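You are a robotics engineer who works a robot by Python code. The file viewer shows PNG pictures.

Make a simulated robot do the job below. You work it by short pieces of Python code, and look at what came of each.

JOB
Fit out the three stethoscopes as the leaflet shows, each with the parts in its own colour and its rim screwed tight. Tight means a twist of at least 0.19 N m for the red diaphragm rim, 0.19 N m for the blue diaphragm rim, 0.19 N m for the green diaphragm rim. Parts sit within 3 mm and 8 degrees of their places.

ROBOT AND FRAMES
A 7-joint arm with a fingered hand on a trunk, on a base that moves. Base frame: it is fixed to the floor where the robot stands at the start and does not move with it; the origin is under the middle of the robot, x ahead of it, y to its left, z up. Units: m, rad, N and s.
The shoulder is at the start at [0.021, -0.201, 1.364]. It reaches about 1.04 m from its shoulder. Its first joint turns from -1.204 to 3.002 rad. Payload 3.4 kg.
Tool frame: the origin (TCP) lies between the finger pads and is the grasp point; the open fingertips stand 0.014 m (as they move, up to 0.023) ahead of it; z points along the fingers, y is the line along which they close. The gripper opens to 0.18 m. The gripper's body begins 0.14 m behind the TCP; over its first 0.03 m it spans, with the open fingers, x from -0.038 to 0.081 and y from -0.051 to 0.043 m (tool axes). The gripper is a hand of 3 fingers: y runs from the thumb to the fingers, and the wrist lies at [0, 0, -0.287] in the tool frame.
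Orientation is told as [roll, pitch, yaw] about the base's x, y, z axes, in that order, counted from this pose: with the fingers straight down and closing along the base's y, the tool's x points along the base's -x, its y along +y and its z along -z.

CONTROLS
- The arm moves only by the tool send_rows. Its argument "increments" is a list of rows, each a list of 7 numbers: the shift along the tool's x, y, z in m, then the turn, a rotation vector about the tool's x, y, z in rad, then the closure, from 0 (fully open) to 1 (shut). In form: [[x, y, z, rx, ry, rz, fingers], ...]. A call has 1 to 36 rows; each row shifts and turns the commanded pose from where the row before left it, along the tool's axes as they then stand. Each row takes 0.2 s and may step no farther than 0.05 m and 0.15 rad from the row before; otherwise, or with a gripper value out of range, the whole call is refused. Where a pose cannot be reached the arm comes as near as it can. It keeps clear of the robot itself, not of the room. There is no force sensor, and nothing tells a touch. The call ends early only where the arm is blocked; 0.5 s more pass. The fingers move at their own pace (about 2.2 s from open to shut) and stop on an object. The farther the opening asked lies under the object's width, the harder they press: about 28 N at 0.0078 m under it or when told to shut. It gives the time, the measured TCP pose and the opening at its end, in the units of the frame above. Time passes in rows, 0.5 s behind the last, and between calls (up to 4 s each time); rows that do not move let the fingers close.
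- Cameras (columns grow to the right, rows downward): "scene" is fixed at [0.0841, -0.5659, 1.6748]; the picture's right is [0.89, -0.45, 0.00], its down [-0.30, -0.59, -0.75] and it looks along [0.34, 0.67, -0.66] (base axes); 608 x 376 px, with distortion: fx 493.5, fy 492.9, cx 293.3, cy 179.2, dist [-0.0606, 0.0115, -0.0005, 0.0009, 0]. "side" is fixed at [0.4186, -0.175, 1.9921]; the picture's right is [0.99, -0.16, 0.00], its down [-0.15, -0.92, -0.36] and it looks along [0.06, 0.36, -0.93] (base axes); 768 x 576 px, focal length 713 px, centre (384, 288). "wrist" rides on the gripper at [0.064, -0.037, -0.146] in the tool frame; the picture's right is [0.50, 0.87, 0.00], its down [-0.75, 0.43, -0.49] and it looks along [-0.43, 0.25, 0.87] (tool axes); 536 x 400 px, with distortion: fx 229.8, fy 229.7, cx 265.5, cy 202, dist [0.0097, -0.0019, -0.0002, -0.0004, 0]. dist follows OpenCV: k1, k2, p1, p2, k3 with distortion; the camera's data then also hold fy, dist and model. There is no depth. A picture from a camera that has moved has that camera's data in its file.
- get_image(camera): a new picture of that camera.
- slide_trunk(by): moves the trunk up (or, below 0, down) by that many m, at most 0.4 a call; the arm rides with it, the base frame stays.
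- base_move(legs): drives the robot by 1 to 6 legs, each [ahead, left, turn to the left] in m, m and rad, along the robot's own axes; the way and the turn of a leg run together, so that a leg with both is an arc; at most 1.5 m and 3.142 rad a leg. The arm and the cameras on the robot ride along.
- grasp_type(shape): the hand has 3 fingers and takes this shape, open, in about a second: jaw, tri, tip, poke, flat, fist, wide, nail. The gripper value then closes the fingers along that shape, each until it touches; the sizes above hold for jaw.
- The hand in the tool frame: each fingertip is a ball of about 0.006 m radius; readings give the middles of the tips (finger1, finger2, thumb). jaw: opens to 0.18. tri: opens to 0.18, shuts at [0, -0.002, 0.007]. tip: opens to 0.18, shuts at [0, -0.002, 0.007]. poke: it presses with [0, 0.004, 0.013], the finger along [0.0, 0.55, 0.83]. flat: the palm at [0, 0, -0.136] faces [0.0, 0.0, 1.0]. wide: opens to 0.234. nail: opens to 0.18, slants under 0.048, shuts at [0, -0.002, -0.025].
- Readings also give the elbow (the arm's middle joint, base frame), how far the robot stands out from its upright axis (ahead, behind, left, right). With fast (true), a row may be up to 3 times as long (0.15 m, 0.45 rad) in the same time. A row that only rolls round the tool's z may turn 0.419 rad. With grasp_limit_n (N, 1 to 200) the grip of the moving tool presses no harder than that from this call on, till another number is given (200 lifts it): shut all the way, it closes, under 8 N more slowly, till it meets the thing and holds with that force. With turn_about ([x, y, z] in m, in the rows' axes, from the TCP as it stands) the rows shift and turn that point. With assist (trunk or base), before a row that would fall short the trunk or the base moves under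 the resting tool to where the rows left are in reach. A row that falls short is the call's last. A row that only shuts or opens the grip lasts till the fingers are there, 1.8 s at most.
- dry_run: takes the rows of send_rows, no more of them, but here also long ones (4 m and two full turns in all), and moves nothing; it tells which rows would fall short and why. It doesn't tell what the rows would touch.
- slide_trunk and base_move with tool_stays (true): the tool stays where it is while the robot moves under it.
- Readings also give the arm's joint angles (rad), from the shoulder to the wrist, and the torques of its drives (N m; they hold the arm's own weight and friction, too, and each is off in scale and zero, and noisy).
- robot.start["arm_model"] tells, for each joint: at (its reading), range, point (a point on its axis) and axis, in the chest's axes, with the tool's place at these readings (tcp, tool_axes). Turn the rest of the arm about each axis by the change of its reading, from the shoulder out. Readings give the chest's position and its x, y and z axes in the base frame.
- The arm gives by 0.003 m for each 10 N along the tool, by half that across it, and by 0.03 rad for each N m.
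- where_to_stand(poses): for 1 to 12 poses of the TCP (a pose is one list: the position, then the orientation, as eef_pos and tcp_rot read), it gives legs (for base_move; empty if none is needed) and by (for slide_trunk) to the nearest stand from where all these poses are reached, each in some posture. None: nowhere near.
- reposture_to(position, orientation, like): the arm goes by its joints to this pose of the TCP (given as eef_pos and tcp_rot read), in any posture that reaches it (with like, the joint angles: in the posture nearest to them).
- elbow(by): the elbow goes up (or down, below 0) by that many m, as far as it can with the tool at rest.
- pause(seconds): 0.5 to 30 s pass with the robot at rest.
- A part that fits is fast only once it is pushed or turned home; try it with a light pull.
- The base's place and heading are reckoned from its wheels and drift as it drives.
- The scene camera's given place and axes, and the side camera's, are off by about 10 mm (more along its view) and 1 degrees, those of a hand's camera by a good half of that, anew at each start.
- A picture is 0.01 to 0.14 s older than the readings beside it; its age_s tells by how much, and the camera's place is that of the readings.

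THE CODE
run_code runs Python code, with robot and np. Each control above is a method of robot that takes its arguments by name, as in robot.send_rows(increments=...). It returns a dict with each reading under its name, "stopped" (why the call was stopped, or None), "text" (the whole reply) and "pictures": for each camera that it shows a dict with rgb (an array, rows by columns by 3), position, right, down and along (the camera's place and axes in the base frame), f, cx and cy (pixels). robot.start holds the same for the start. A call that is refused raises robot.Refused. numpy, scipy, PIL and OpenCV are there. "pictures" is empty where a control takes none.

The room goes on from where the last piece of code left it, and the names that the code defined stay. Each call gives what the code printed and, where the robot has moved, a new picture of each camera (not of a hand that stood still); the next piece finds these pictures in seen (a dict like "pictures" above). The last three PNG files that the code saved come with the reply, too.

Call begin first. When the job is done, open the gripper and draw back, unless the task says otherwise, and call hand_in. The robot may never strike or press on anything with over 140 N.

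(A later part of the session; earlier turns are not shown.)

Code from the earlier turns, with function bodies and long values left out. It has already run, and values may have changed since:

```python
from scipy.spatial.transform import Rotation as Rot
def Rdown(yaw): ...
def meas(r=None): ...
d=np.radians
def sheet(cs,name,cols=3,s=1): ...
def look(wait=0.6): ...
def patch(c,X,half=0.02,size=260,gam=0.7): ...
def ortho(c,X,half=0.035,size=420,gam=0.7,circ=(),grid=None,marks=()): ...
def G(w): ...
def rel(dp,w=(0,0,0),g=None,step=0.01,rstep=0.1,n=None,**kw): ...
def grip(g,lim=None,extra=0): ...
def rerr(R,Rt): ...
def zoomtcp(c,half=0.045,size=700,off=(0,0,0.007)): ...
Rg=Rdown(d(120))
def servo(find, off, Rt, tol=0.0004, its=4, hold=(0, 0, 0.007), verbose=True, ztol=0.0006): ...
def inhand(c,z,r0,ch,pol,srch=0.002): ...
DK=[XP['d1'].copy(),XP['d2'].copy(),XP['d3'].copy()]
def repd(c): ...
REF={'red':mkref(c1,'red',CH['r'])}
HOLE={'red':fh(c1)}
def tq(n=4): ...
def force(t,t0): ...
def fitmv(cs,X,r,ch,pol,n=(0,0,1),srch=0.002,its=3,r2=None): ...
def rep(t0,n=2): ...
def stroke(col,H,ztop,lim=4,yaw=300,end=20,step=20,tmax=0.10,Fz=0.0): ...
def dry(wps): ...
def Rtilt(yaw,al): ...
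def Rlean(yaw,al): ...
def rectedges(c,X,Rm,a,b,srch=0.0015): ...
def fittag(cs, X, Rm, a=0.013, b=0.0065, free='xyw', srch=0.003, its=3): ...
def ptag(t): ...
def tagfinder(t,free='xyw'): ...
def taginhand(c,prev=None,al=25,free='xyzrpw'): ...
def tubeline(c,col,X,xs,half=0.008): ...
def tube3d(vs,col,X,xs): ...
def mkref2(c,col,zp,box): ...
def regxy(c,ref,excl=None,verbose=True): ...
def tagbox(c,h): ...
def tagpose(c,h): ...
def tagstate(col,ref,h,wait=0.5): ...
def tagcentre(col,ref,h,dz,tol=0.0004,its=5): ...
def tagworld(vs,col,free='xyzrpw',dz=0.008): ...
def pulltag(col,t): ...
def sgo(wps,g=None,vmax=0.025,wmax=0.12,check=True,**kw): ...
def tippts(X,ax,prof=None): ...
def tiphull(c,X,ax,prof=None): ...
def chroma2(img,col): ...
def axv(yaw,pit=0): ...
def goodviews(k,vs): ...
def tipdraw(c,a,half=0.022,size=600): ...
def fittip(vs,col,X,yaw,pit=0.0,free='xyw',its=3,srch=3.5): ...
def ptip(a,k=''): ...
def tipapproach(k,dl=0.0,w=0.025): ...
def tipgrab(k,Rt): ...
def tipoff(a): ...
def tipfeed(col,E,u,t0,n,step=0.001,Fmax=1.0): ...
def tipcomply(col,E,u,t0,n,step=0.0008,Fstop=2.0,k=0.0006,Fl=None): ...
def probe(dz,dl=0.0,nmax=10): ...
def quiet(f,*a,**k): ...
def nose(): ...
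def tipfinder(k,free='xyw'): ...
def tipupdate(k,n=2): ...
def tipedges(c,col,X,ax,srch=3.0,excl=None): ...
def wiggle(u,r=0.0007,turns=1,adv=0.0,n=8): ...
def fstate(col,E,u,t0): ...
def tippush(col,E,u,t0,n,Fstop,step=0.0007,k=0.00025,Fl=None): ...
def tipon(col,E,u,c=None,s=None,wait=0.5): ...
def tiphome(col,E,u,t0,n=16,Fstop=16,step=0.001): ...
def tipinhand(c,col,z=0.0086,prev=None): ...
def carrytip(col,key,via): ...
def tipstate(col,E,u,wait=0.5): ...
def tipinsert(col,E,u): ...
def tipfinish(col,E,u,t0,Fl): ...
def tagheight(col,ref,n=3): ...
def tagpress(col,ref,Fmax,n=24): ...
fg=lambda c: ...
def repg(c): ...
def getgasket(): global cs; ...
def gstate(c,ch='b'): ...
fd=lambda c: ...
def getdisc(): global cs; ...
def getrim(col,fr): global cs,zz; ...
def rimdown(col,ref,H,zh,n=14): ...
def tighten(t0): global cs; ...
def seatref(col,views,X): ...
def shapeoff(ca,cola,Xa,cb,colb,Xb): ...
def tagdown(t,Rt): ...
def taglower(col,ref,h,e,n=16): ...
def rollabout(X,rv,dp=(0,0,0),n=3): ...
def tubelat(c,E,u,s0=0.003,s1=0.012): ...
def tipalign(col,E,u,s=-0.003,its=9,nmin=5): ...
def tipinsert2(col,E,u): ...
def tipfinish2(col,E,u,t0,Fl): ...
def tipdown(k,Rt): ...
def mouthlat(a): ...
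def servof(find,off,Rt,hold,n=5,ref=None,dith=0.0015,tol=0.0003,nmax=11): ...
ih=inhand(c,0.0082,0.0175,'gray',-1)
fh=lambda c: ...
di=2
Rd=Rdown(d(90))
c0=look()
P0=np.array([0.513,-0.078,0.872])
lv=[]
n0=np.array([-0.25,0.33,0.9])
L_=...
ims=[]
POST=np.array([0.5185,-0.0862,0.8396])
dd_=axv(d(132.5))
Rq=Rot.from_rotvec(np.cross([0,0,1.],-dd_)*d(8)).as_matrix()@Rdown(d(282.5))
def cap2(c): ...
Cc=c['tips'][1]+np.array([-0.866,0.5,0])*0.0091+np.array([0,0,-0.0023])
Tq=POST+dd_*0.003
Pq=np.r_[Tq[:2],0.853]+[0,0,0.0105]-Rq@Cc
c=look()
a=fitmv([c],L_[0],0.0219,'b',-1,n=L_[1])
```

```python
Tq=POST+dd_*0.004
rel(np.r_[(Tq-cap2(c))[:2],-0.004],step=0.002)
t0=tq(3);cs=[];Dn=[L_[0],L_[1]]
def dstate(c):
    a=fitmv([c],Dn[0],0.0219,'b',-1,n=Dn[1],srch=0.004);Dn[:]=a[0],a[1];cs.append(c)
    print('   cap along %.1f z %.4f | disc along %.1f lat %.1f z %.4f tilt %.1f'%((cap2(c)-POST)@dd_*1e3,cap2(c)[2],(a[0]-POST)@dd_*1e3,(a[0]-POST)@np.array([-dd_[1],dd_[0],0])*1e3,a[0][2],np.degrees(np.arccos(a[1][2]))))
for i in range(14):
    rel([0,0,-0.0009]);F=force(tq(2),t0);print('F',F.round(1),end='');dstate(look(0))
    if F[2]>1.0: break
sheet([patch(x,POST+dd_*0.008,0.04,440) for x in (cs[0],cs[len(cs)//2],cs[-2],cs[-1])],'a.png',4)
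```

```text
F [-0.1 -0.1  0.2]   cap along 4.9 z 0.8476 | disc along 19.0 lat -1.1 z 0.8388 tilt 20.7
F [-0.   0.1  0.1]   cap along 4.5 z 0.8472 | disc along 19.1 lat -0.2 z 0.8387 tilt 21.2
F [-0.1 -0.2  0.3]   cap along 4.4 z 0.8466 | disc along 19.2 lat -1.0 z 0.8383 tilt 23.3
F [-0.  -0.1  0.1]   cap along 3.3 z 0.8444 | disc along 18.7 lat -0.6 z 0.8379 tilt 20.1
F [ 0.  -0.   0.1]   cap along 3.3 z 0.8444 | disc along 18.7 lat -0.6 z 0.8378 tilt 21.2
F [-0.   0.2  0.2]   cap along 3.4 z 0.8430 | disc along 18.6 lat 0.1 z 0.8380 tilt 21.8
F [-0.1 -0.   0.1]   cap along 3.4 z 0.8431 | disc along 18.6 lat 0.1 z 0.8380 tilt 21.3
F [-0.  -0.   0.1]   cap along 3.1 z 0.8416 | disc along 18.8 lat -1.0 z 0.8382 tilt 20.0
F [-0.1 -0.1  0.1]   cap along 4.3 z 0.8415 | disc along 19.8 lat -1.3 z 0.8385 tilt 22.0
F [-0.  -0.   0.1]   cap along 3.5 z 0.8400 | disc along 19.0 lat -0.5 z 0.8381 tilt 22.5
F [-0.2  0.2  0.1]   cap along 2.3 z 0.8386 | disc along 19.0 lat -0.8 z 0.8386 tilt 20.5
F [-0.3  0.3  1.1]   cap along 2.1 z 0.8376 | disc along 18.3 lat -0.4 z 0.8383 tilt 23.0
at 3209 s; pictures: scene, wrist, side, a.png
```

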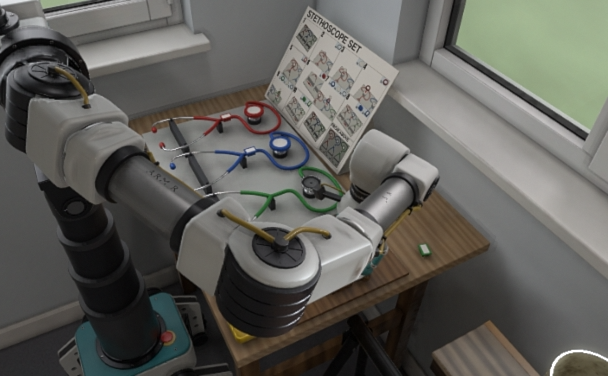

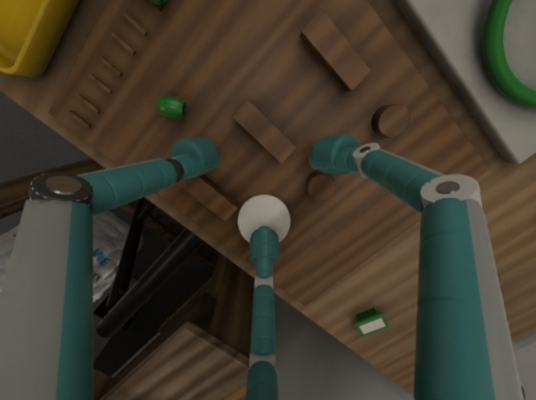

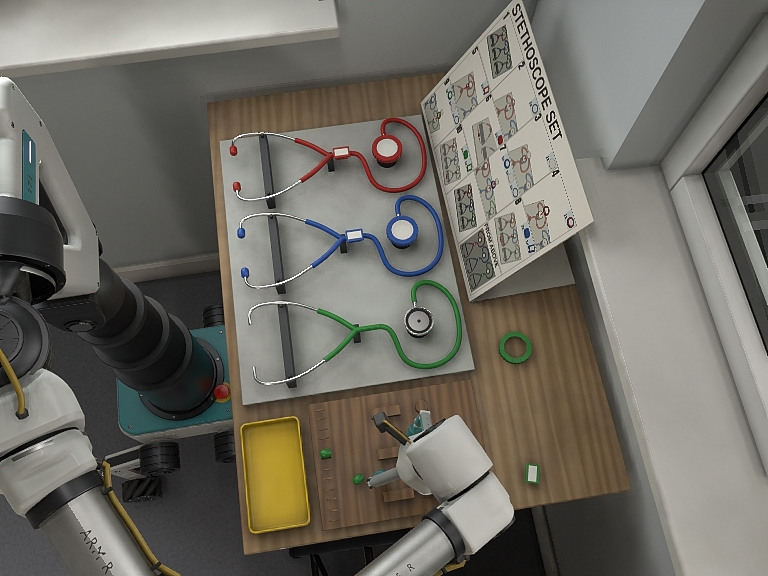

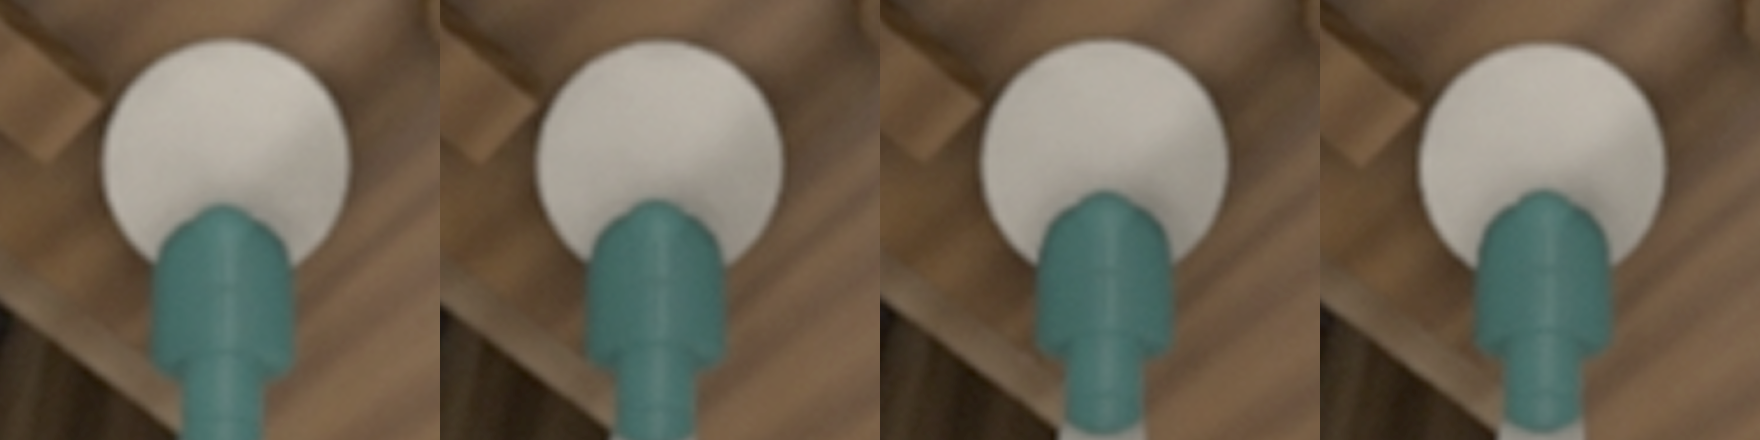

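```python
def cap2(c): return c['P']+c['R']@c['tips'][1]-np.array([0,0,0.0065])
print('ball along',np.mean([(cap2(x)-POST)@dd_ for x in cs[-6:]]),'z',cap2(cs[-1])[2])
al=np.mean([(cap2(x)-POST)@dd_ for x in cs[-6:]])
rel([0,0,0.007],step=0.002)
rel(dd_*(0.004-al),step=0.002)
c=look();print(cap2(c));t0=tq(3);cs=[]
for i in range(14):
    rel([0,0,-0.0009]);F=force(tq(2),t0);print('F',F.round(1),end='');dstate(look(0))
    if F[2]>1.0: break
sheet([patch(x,POST+dd_*0.008,0.04,440) for x in (cs[0],cs[len(cs)//2],cs[-2],cs[-1])],'a.png',4)
```

```text
ball along 0.012449434513731405 z 0.8405648061274409
[ 0.5164 -0.0847  0.8467]
F [-0.   0.1 -0.2]   cap along 2.6 z 0.8455 | disc along 19.5 lat -1.0 z 0.8390 tilt 19.8
F [ 0.   0.3 -0.3]   cap along 3.1 z 0.8447 | disc along 19.7 lat -0.7 z 0.8391 tilt 17.7
F [-0.   0.1 -0.2]   cap along 3.1 z 0.8433 | disc along 20.0 lat -1.1 z 0.8402 tilt 9.6
F [ 0.  -0.  -0.1]   cap along 2.7 z 0.8432 | disc along 18.8 lat 0.0 z 0.8407 tilt 8.1
F [ 0.1  0.1 -0.1]   cap along 3.7 z 0.8436 | disc along 19.8 lat -0.8 z 0.8426 tilt 2.8
F [ 0. -0.  0.]   cap along 3.0 z 0.8421 | disc along 19.4 lat -0.2 z 0.8419 tilt 0.6
F [ 0.2 -0.7  2.1]   cap along 2.2 z 0.8423 | disc along 19.2 lat -0.2 z 0.8428 tilt 0.3
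at 3225 s; pictures: scene, wrist, side, a.png
```

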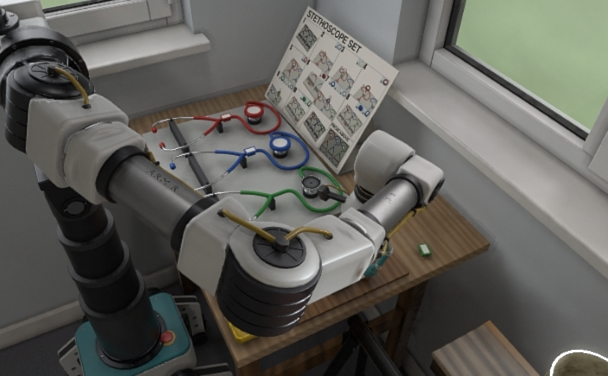

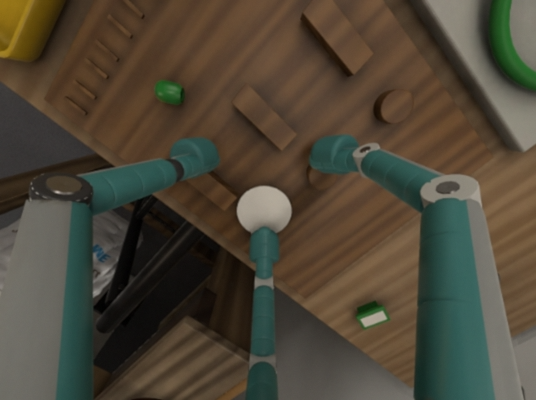

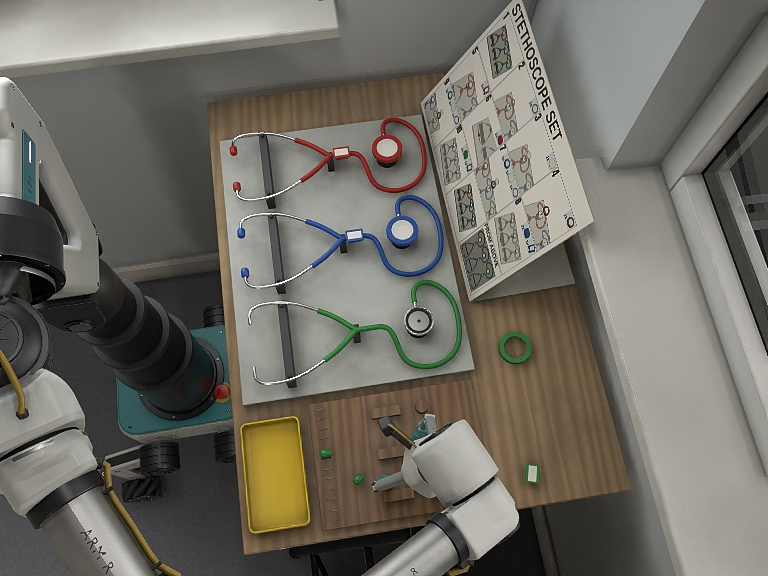

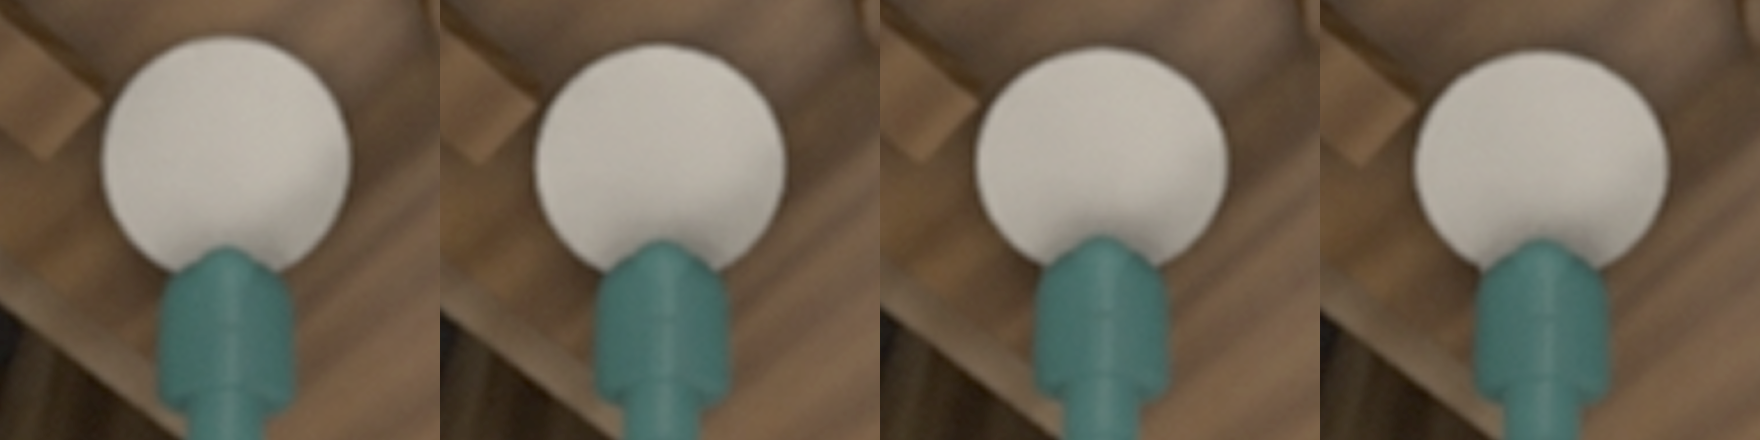

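```python
cs=[]
for i in range(9):
    dz=float(np.clip((F[2]-2.0)/5000,-0.0003,0.0003))
    rel(-dd_*0.0015+[0,0,dz],n=2);F=force(tq(2),t0);print('F',F.round(1),end='');c=look(0);dstate(c)
    gap=(Dn[0]-cap2(c))@dd_
    if (Dn[0]-POST)@dd_<0.0082 or gap>0.0195 or (cap2(c)-POST)@dd_<-0.009: break
sheet([patch(x,POST+dd_*0.008,0.04,440) for x in (cs[0],cs[len(cs)//2],cs[-1])],'a.png',3)
```

```text
F [0.  0.3 1. ]   cap along 3.8 z 0.8433 | disc along 19.4 lat 0.1 z 0.8426 tilt 0.3
F [ 0.1 -0.   1.6]   cap along 1.0 z 0.8420 | disc along 17.3 lat -0.6 z 0.8417 tilt 0.4
F [-0.2  0.3  2.7]   cap along 1.0 z 0.8410 | disc along 17.7 lat -0.6 z 0.8416 tilt 0.2
F [0.5 0.1 2.4]   cap along -2.6 z 0.8419 | disc along 15.6 lat -1.3 z 0.8419 tilt 0.5
F [0.4 0.4 2.3]   cap along -3.5 z 0.8420 | disc along 14.7 lat -1.0 z 0.8412 tilt 0.6
F [0.1 0.2 3.2]   cap along -5.5 z 0.8414 | disc along 13.6 lat -1.0 z 0.8418 tilt 0.4
F [ 0.  -0.2  3.3]   cap along -6.5 z 0.8421 | disc along 13.3 lat -0.5 z 0.8414 tilt 0.3
at 3238 s; pictures: scene, wrist, side, a.png
```

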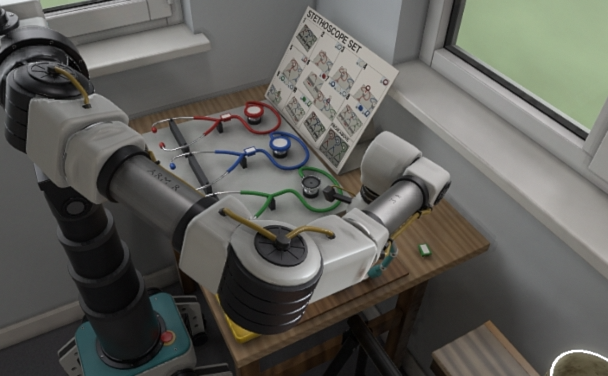

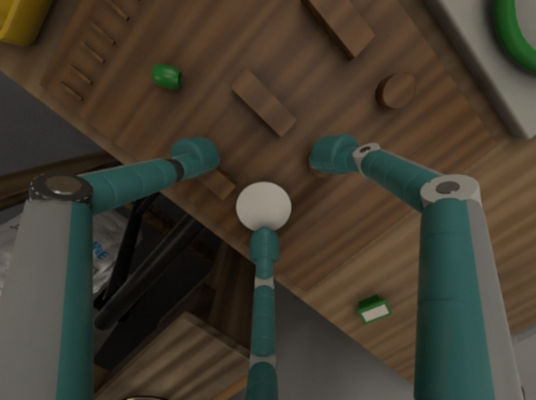

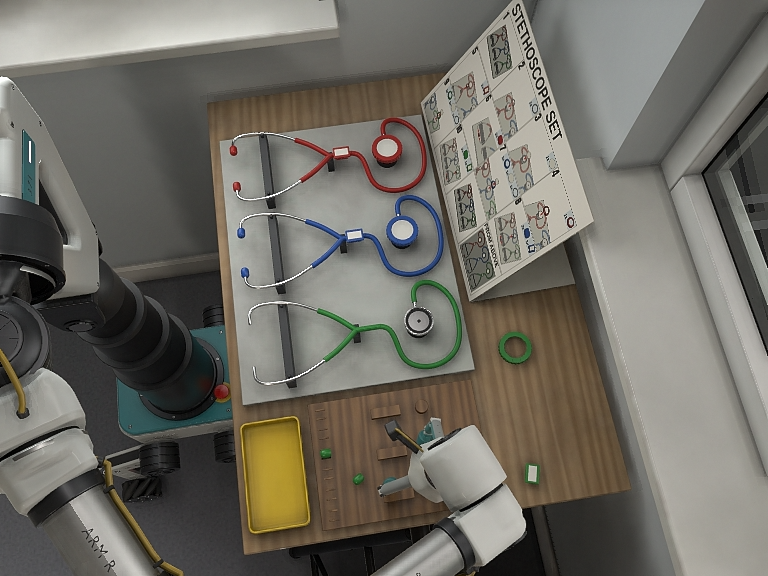

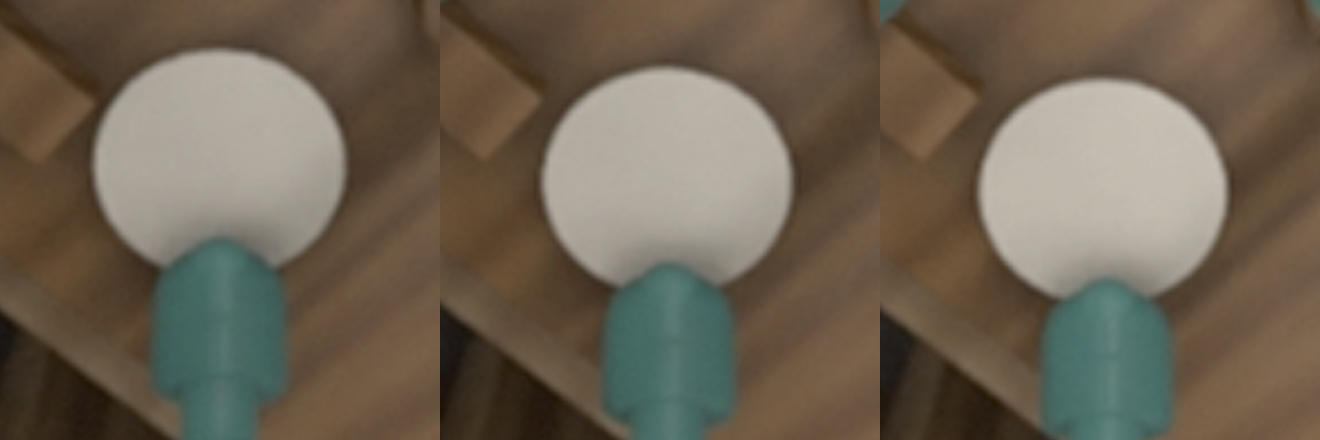

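```python
def redrag(al0,stop,n=9):
    global cs,F
    cs=[]
    for i in range(6):
        rel([0,0,0.0005]);F=force(tq(2),t0);print('up F',F.round(1),end='');c=look(0);dstate(c)
        if F[2]<0.4 and i>=1: break
    rel([0,0,0.0006]);c=look();dstate(c)
    al=np.mean([(cap2(x)-POST)@dd_ for x in cs])
    rel(dd_*(al0-al),step=0.001);c=look();dstate(c)
    for i in range(10):
        rel([0,0,-0.0006]);F=force(tq(2),t0);print('down F',F.round(1),end='');dstate(look(0))
        if F[2]>1.0: break
    for i in range(n):
        dz=float(np.clip((F[2]-2.0)/5000,-0.0003,0.0003))
        rel(-dd_*0.0015+[0,0,dz],n=2);F=force(tq(2),t0);print('F',F.round(1),end='');c=look(0);dstate(c)
        gap=(Dn[0]-cap2(c))@dd_
        if (Dn[0]-POST)@dd_<stop or gap>0.0195 or (cap2(c)-POST)@dd_<-0.0078: break
    sheet([patch(x,POST+dd_*0.008,0.04,440) for x in (cs[0],cs[len(cs)//2],cs[-1])],'a.png',3)
redrag(0.003,0.002)
```

```text
up F [-0.4  0.3  3.4]   cap along -6.3 z 0.8424 | disc along 13.3 lat -0.6 z 0.8415 tilt 0.5
up F [-0.4  0.2  3.2]   cap along -6.3 z 0.8424 | disc along 13.3 lat -0.5 z 0.8415 tilt 0.5
up F [-0.2  0.5  1. ]   cap along -7.6 z 0.8426 | disc along 12.2 lat -0.4 z 0.8416 tilt 0.6
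up F [ 0.  -0.   0.9]   cap along -6.2 z 0.8424 | disc along 13.3 lat -1.2 z 0.8422 tilt 0.7
up F [-0.1  0.1 -0.6]   cap along -5.9 z 0.8429 | disc along 14.0 lat -1.6 z 0.8416 tilt 3.6
   cap along -7.5 z 0.8441 | disc along 12.1 lat -1.4 z 0.8414 tilt 7.3
   cap along 2.4 z 0.8452 | disc along 12.6 lat -1.2 z 0.8419 tilt 15.8
down F [ 0.1  0.2 -0.5]   cap along 1.8 z 0.8444 | disc along 12.5 lat -1.7 z 0.8416 tilt 12.6
down F [ 0.1  0.2 -0.4]   cap along 3.0 z 0.8439 | disc along 13.2 lat -0.7 z 0.8415 tilt 11.1
down F [ 0.   0.1 -0.2]   cap along 3.0 z 0.8439 | disc along 13.2 lat -0.7 z 0.8416 tilt 11.0
down F [0.3 0.2 0.6]   cap along 2.9 z 0.8430 | disc along 12.7 lat -0.9 z 0.8420 tilt 0.8
down F [-0.  -0.3  1. ]   cap along 2.9 z 0.8427 | disc along 12.8 lat -1.1 z 0.8418 tilt 1.0
F [-0.1  0.4  1.4]   cap along 0.3 z 0.8417 | disc along 11.8 lat -1.5 z 0.8419 tilt 0.8
F [-0.1  0.8  3.2]   cap along -1.5 z 0.8432 | disc along 8.3 lat -1.1 z 0.8421 tilt 0.9
F [ 0.4 -0.5  2.5]   cap along -1.4 z 0.8417 | disc along 9.4 lat -2.1 z 0.8411 tilt 0.8
F [0.4 0.4 1.2]   cap along -2.3 z 0.8414 | disc along 9.1 lat -1.8 z 0.8420 tilt 1.0
F [-0.4  0.4  2.4]   cap along -4.6 z 0.8417 | disc along 7.0 lat -1.6 z 0.8417 tilt 0.7
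F [-0.2  0.4  2.5]   cap along -7.3 z 0.8404 | disc along 4.8 lat -1.9 z 0.8405 tilt 1.0
F [-0.1 -0.4  2.2]   cap along -8.6 z 0.8420 | disc along 3.8 lat -2.5 z 0.8412 tilt 0.5
at 3273 s; pictures: scene, wrist, side, a.png
```

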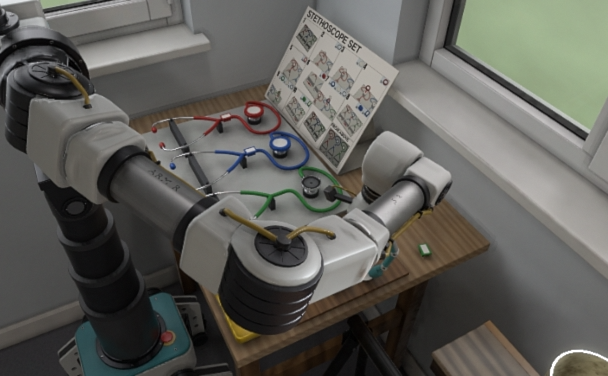

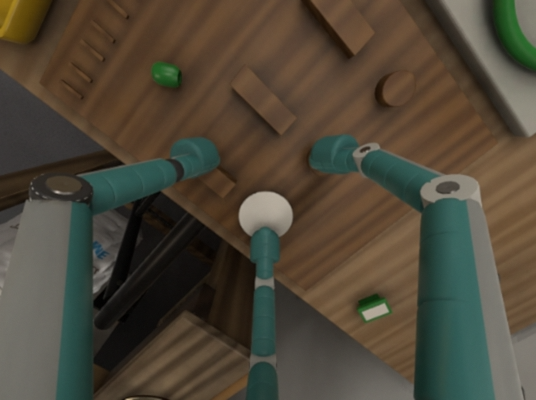

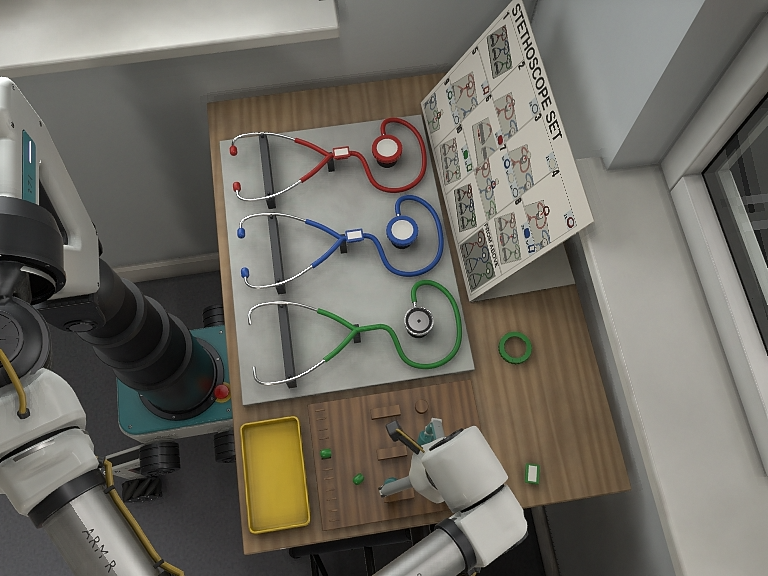

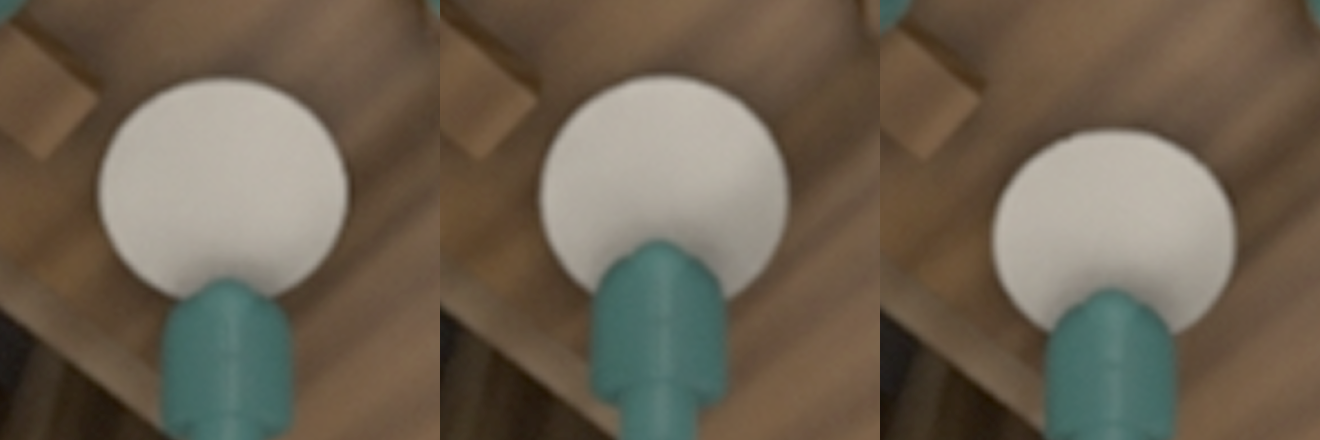

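```python
rel([0,0,0.005],step=0.001);cs=[];c=look();dstate(c);dstate(look())
off=np.r_[(Dn[0]-POST)[:2],0];print(off)
rel(np.r_[(POST+off*1.0-cap2(c))[:2],0],step=0.002)
for i in range(12):
    rel([0,0,-0.0007]);F=force(tq(2),t0);print('down F',F.round(1),end='');dstate(look(0))
    if F[2]>1.0: break
uu=-off/np.linalg.norm(off)
for i in range(6):
    dz=float(np.clip((F[2]-2.0)/5000,-0.0003,0.0003))
    rel(uu*0.0015+[0,0,dz],n=2);F=force(tq(2),t0);print('F',F.round(1),end='');c=look(0);dstate(c)
    if (Dn[0]-POST)@uu>-0.0008: break
rel([0,0,0.004],step=0.001);rel([0,0,0.015],step=0.004)
c=look();dstate(c)
DK[di][:2]=Dn[0][:2]
sgo([(DK[di]+[0,0,0.04],Rdown(d(190))),(DK[di]+[0,0,0.03],Rd)],g=G(0.053),vmax=0.02,wmax=0.14)
c=look();DK[di][:2]=fd(c)[:2];print(DK[di])
sheet([zoomtcp(c,0.06,600)],'a.png',1)
```

```text
cap along -8.8 z 0.8466 | disc along 4.5 lat -1.8 z 0.8416 tilt 0.6
   cap along -8.9 z 0.8466 | disc along 4.4 lat -1.8 z 0.8416 tilt 0.4
[-0.0017  0.0045  0.    ]
down F [-0.  -0.   0.1]   cap along 4.2 z 0.8454 | disc along 3.9 lat -2.2 z 0.8413 tilt 1.2
down F [ 0. -0.  0.]   cap along 6.0 z 0.8447 | disc along 5.4 lat -1.5 z 0.8412 tilt 1.4
down F [ 0.1  0.3 -0.5]   cap along 4.9 z 0.8442 | disc along 4.0 lat -1.8 z 0.8414 tilt 1.4
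down F [ 0.1  0.2 -0.5]   cap along 5.9 z 0.8432 | disc along 5.2 lat -1.0 z 0.8419 tilt 1.1
down F [-0.   0.1 -0.3]   cap along 5.9 z 0.8432 | disc along 5.2 lat -1.1 z 0.8419 tilt 1.1
down F [0.1 0.  1. ]   cap along 5.2 z 0.8413 | disc along 4.8 lat -2.0 z 0.8415 tilt 1.0
down F [ 0.3 -0.6  2.9]   cap along 5.1 z 0.8427 | disc along 3.7 lat -2.9 z 0.8420 tilt 2.1
F [0.1 0.  2.4]   cap along 3.8 z 0.8428 | disc along 4.1 lat -2.2 z 0.8416 tilt 1.1
F [0.  0.3 2.2]   cap along 3.3 z 0.8435 | disc along 3.6 lat -1.7 z 0.8425 tilt 1.2
F [0.4 0.6 1.6]   cap along 1.5 z 0.8409 | disc along 2.1 lat -0.3 z 0.8410 tilt 1.1
F [-0.1  0.1  1.1]   cap along -0.3 z 0.8423 | disc along 1.7 lat -1.5 z 0.8420 tilt 1.0
F [0.5 0.5 2.3]   cap along -1.7 z 0.8417 | disc along 0.2 lat -1.1 z 0.8419 tilt 0.7
   cap along -0.3 z 0.8614 | disc along 0.4 lat 0.5 z 0.8421 tilt 1.4
[ 0.5178 -0.0871  0.8406]
at 3313 s; pictures: scene, wrist, side, a.png
```

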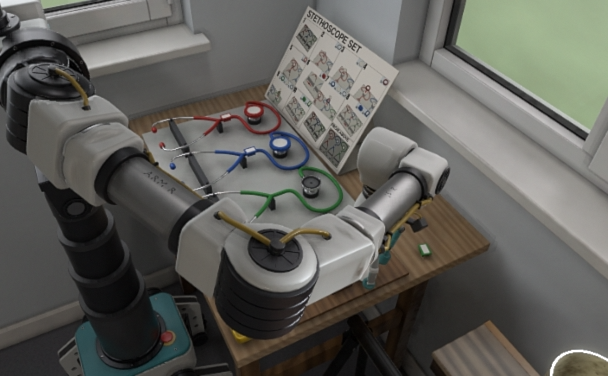

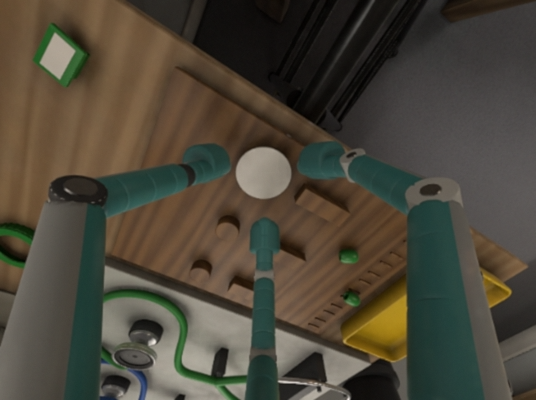

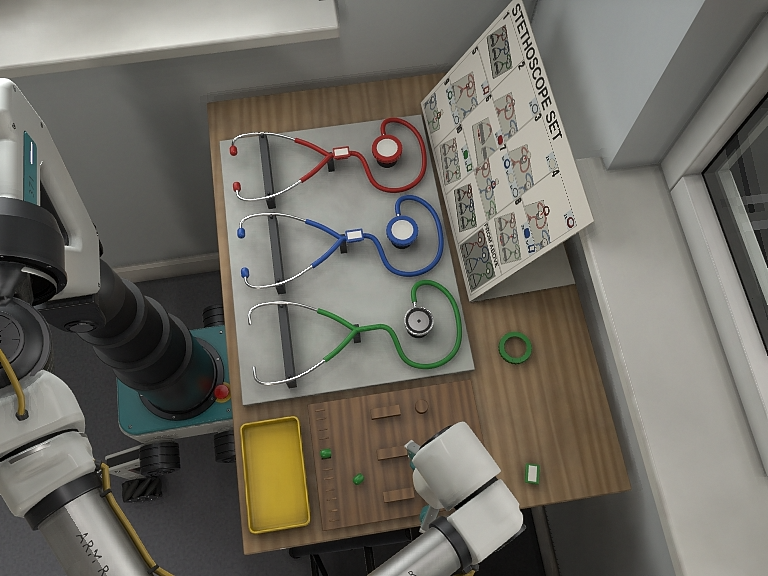

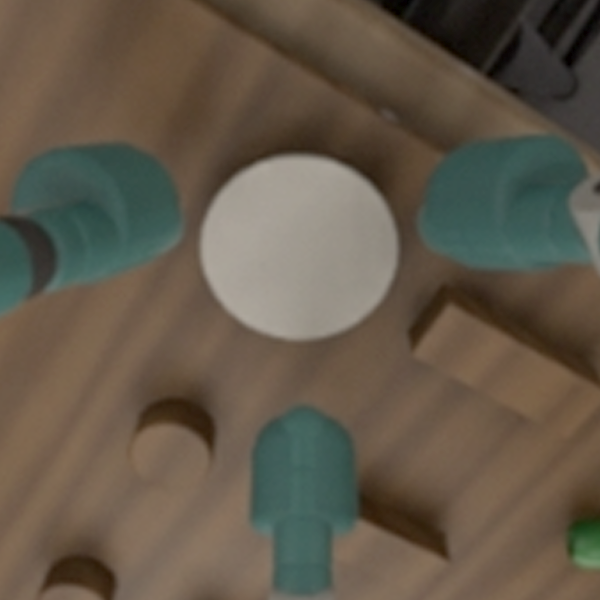

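```python
def discz(n=3):
    o=[]
    for i in range(n):
        c=look(0.5);a=inhand(c,0.0081,0.0217,'b',-1);o.append([*a[0][:2],a[1]])
    o=np.array(o);print('in tool xy',(o[:,:2].mean(0)*1e3).round(2),'r',(o[:,2]*1e3).round(3),'P',c['P'],'rot',rerr(c['R'],Rd).round(4),'tipz',c['tips'][:,2]);return c,o.mean(0)
c,X,e=servo(fd,[0,0,0.010],Rd,its=2)
rel([e[0],e[1],e[2]-0.007],step=0.004)
for it in range(8):
    c,o=discz()
    dz=(o[2]-0.02196)/0.02196*0.154;dxy=c['R']@np.array([o[0]-0.0003,o[1]-0.0001,0]);w=rerr(c['R'],Rd)
    print('  dz',round(dz*1e3,2))
    if abs(dz)<0.0002 and np.linalg.norm(dxy)<0.0008 and np.linalg.norm(w[:2])<0.005: break
    rel(np.r_[dxy[:2]*0.7,np.clip(dz*0.8,-0.0015,0.0015)],w if np.linalg.norm(w[:2])>0.004 else w*0)
cs=[];repd(c)
```

```text
servo [ 0.5178 -0.0872  0.8406] err mm [  1.05  -0.36 -12.51] rot [-0.0004  0.007  -0.0034]
servo [ 0.518  -0.0872  0.8406] err mm [ 0.94  1.02 -0.06] rot [ 0.0031 -0.0043  0.0019]
in tool xy [1.3  0.58] r [21.82 21.82 21.82] P [ 0.5184 -0.086   0.8502] rot [ 0.0021 -0.0041  0.0018] tipz [0.0071 0.0074 0.0065]
  dz -0.98
in tool xy [ 0.88 -0.11] r [21.9  21.89 21.89] P [ 0.5181 -0.0866  0.8496] rot [ 0.0015 -0.0032  0.0029] tipz [0.0071 0.0074 0.0065]
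  dz -0.47
in tool xy [0.06 0.13] r [21.97 21.96 21.95] P [ 0.5182 -0.0873  0.8483] rot [ 0.0015 -0.0029  0.0021] tipz [0.0071 0.0074 0.0065]
  dz -0.0
[ 0.5183 -0.0878  0.8409] tool [ 0.0005 -0.      0.0074] [ 0.0287 -0.0088 -0.9995] 1e-05 0.0532 [ 0.5182 -0.0873  0.8483] (array([0.0001, 0.0001, 0.0081]), np.float64(0.02195), np.float64(0.0001), 120)
at 3321 s; pictures: scene, wrist, side
```

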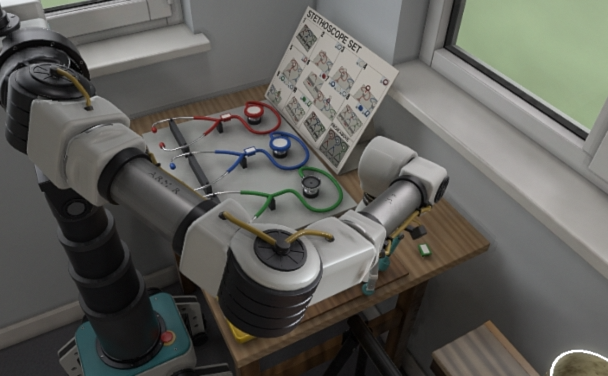

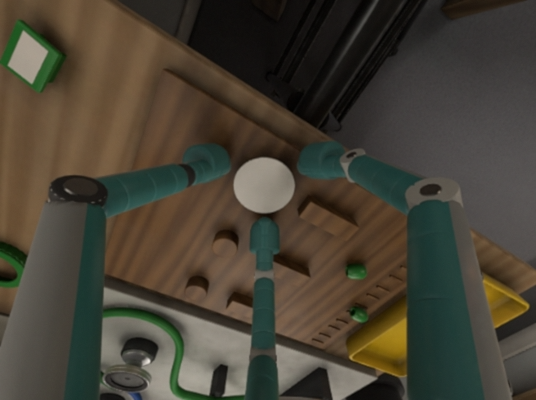

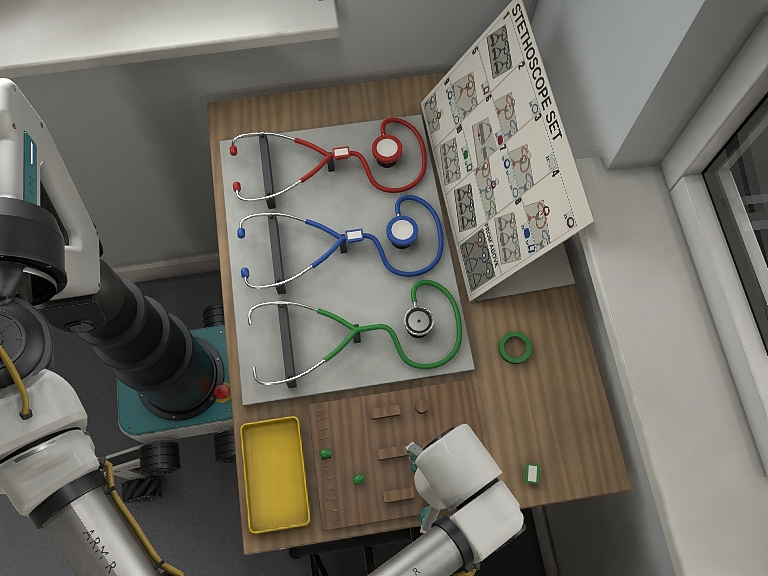

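```python
r=grip(1.0,lim=1,extra=2);c=look();repd(c)
assert c['w']>0.038
rel([0,0,0.002],step=0.001)
for w in(0.5,2,3,3): repd(look(w))
sheet([zoomtcp(c,size=290) for c in cs],'a.png',6)
```

```text
[ 0.5176 -0.0886  0.8413] tool [0.0013 0.0006 0.0071] [ 0.0184 -0.0012 -0.9998] 2e-05 0.04 [ 0.5182 -0.0873  0.8484] (array([0.0009, 0.0009, 0.0081]), np.float64(0.02194), np.float64(9e-05), 89)
[ 0.5186 -0.0885  0.8437] tool [0.0016 0.0005 0.0076] [ 0.0483  0.0044 -0.9988] 1e-05 0.0401 [ 0.5191 -0.0868  0.8513] (array([0.0013, 0.0004, 0.0081]), np.float64(0.02198), np.float64(0.00013), 90)
[ 0.5186 -0.0884  0.8436] tool [0.0016 0.0005 0.0077] [ 0.0513  0.0045 -0.9987] 1e-05 0.0401 [ 0.5191 -0.0868  0.8512] (array([0.0013, 0.0005, 0.0081]), np.float64(0.02198), np.float64(0.00012), 89)
[ 0.5185 -0.0882  0.8435] tool [0.0014 0.0006 0.0078] [ 0.0459  0.0119 -0.9989] 1e-05 0.0398 [ 0.5191 -0.0868  0.8512] (array([0.0011, 0.0005, 0.0081]), np.float64(0.02193), np.float64(0.00011), 91)
[ 0.5185 -0.0882  0.8435] tool [0.0014 0.0006 0.0077] [ 0.0455  0.0124 -0.9989] 1e-05 0.0398 [ 0.5191 -0.0868  0.8512] (array([0.0011, 0.0005, 0.0081]), np.float64(0.02194), np.float64(0.00012), 91)
at 3332 s; pictures: scene, wrist, side, a.png
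```

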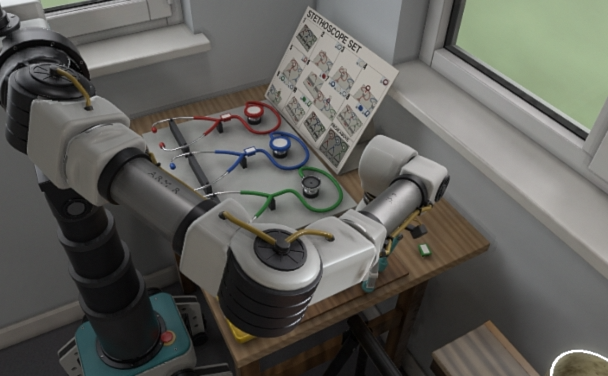

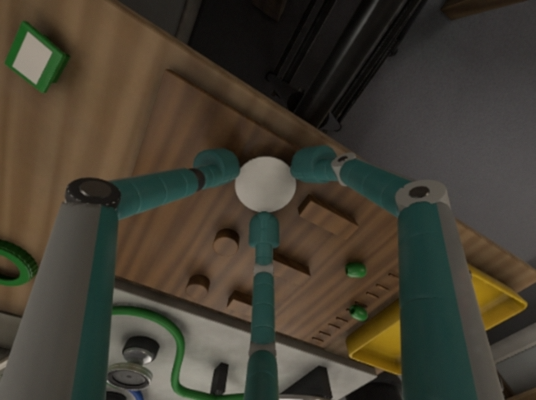

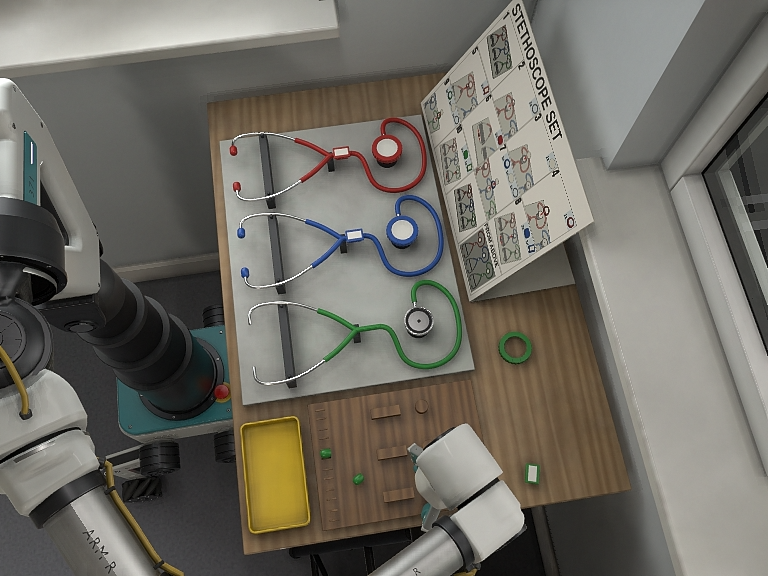

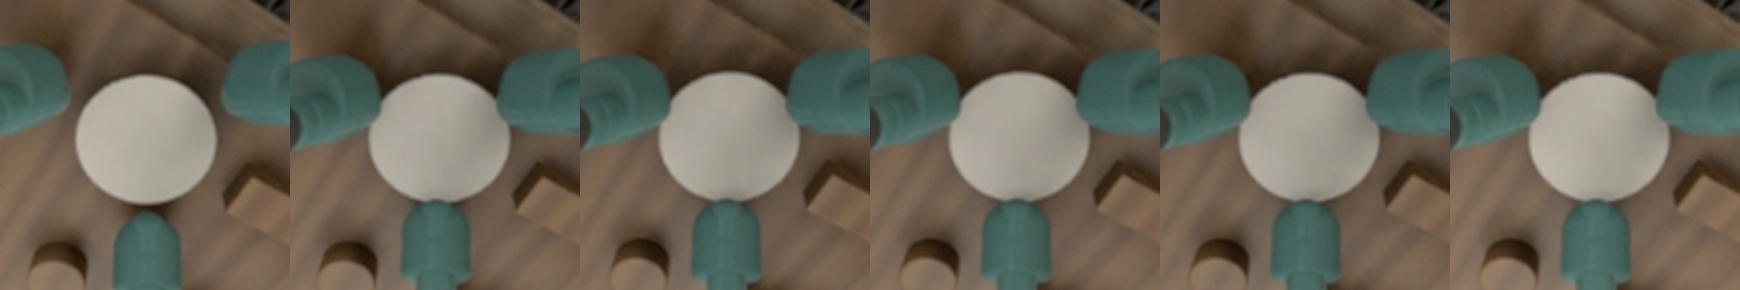

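```python
p,R=meas();cs=[]
sgo([(p+[0.002,0.002,0.001],Rdown(d(105)))],vmax=0.01,wmax=0.1);repd(look())
sgo([(p+[-0.002,0.0,0.001],Rdown(d(120)))],vmax=0.01,wmax=0.1);repd(look())
sgo([(p+[0.0,0.0,0.001],Rdown(d(120)))],vmax=0.01,wmax=0.1);repd(look(3))
print(np.linalg.norm(cs[-1]['tips'][:,:2],axis=1),cs[-1]['tips'][:,2])
sheet([zoomtcp(c,0.035,size=550) for c in cs],'a.png',3)
```

```text
[ 0.521  -0.0869  0.8433] tool [0.0015 0.0006 0.0076] [ 0.0417  0.0138 -0.999 ] 1e-05 0.0398 [ 0.5211 -0.0853  0.8508] (array([0.0011, 0.0005, 0.0081]), np.float64(0.02193), np.float64(0.0001), 91)
[ 0.5174 -0.0888  0.8468] tool [0.0015 0.0006 0.0074] [ 0.0431  0.0148 -0.999 ] 1e-05 0.0398 [ 0.5172 -0.0872  0.8543] (array([0.0011, 0.0006, 0.0081]), np.float64(0.02195), np.float64(0.00011), 91)
[ 0.5188 -0.0894  0.8451] tool [0.0015 0.0006 0.0075] [ 0.0434  0.0108 -0.999 ] 1e-05 0.0398 [ 0.5185 -0.0879  0.8526] (array([0.001 , 0.0006, 0.0081]), np.float64(0.02195), np.float64(0.00011), 90)
[0.0277 0.026  0.0255] [0.0068 0.0075 0.0077]
at 3340 s; pictures: scene, wrist, side, a.png
```

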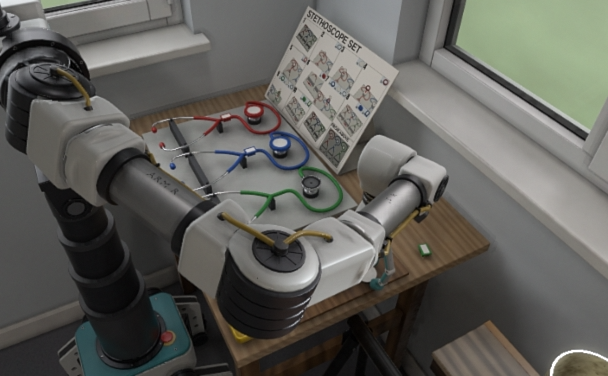

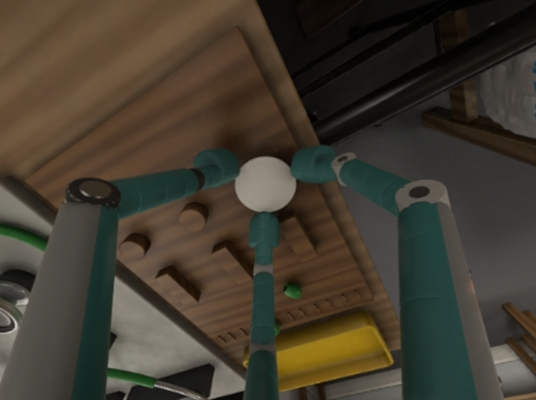

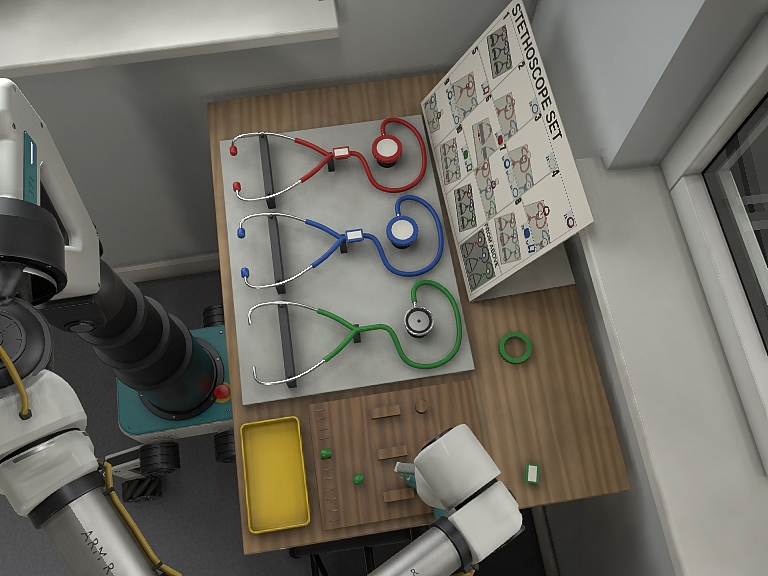

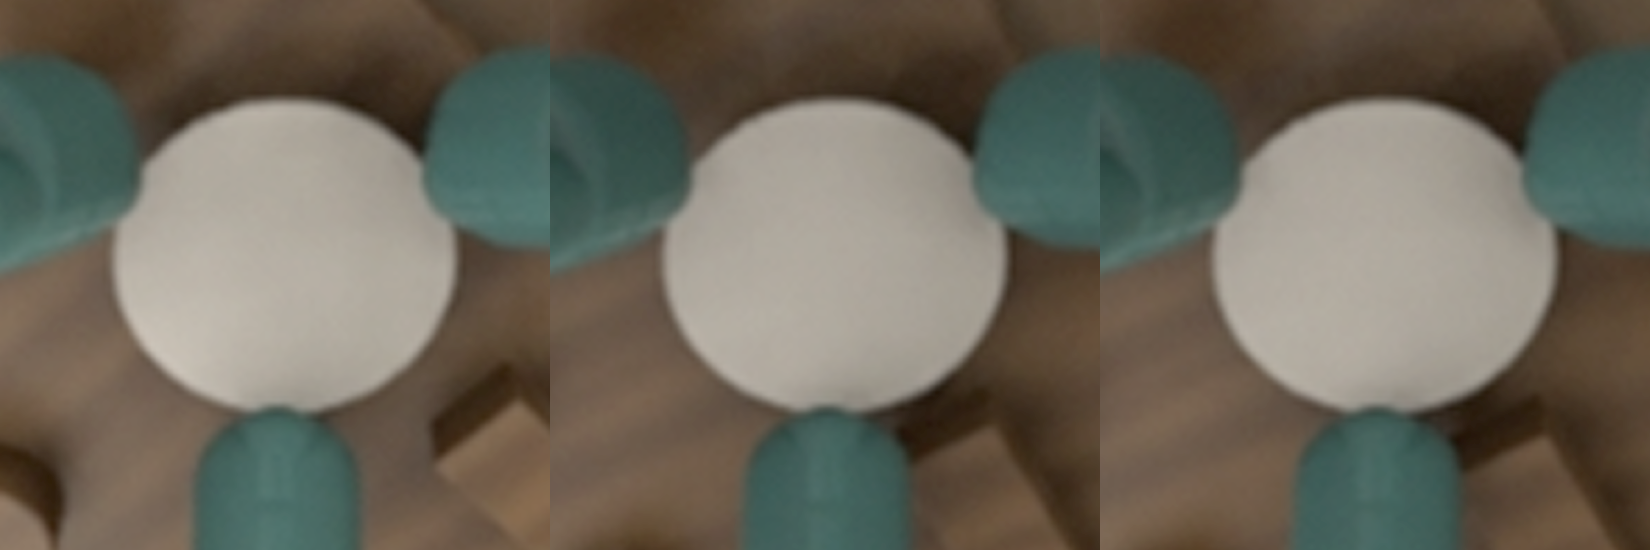

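```python
cs=[]
ih0=inhand(look(0.5),0.0076,0.0217,'b',-1);print(ih0)
sgo([(np.array([0.5187,-0.086,0.860]),Rg),(np.array([0.5188,0.046,0.860]),Rg)],vmax=0.018)
c=look(0.5);repd(c);ih=inhand(c,0.0076,0.0217,'b',-1);assert np.linalg.norm(ih[0]-ih0[0])<0.001
sgo([(np.array([0.525,0.08,0.897]),Rg),(np.r_[HOLE['green'][:2],0.897],Rg)],vmax=0.018)
c=look(0.5);ih1=inhand(c,0.0076,0.0217,'b',-1);print(ih1)
c,e=servof(None,HOLE['green']+[0,-0.0002,0.0103],Rg,ih[0],ref=REF['green'],n=3,dith=0.0,tol=0.00025,nmax=12)
print(c['P'],inhand(c,0.0076,0.0217,'b',-1))
sheet([zoomtcp(c,0.035,size=600),ortho(c,HOLE['green']+[0,0,0.004],0.04,600,circ=(0.022,0.0243))],'a.png',2)
```

```text
(array([0.0013, 0.0004, 0.0076]), np.float64(0.02188), np.float64(9e-05), 91)
Traceback (most recent call last):
  File "code265", line 4, in <module>
    c=look(0.5);repd(c);ih=inhand(c,0.0076,0.0217,'b',-1);assert np.linalg.norm(ih[0]-ih0[0])<0.001
                ~~~~^^^
  File "code46", line 11, in repd
    X,n,res=disc3d(c);print(X,'tool',intool(c,X),c['R'].T@n,round(res,5),c['w'],c['P'],inhand(c,0.0081,0.0217,'b',-1));cs.append(c)
            ~~~~~~^^^
  File "code46", line 7, in disc3d
    X=c['P']+c['R']@np.array([0,0,z]);a=fitc(c,X,0.0217,'b',-1,0.003);X=a[0];n=np.array([0,0,1.])
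                                                                        ~^^^
TypeError: 'NoneType' object is not subscriptable
at 3345 s; pictures: scene, wrist, side
```

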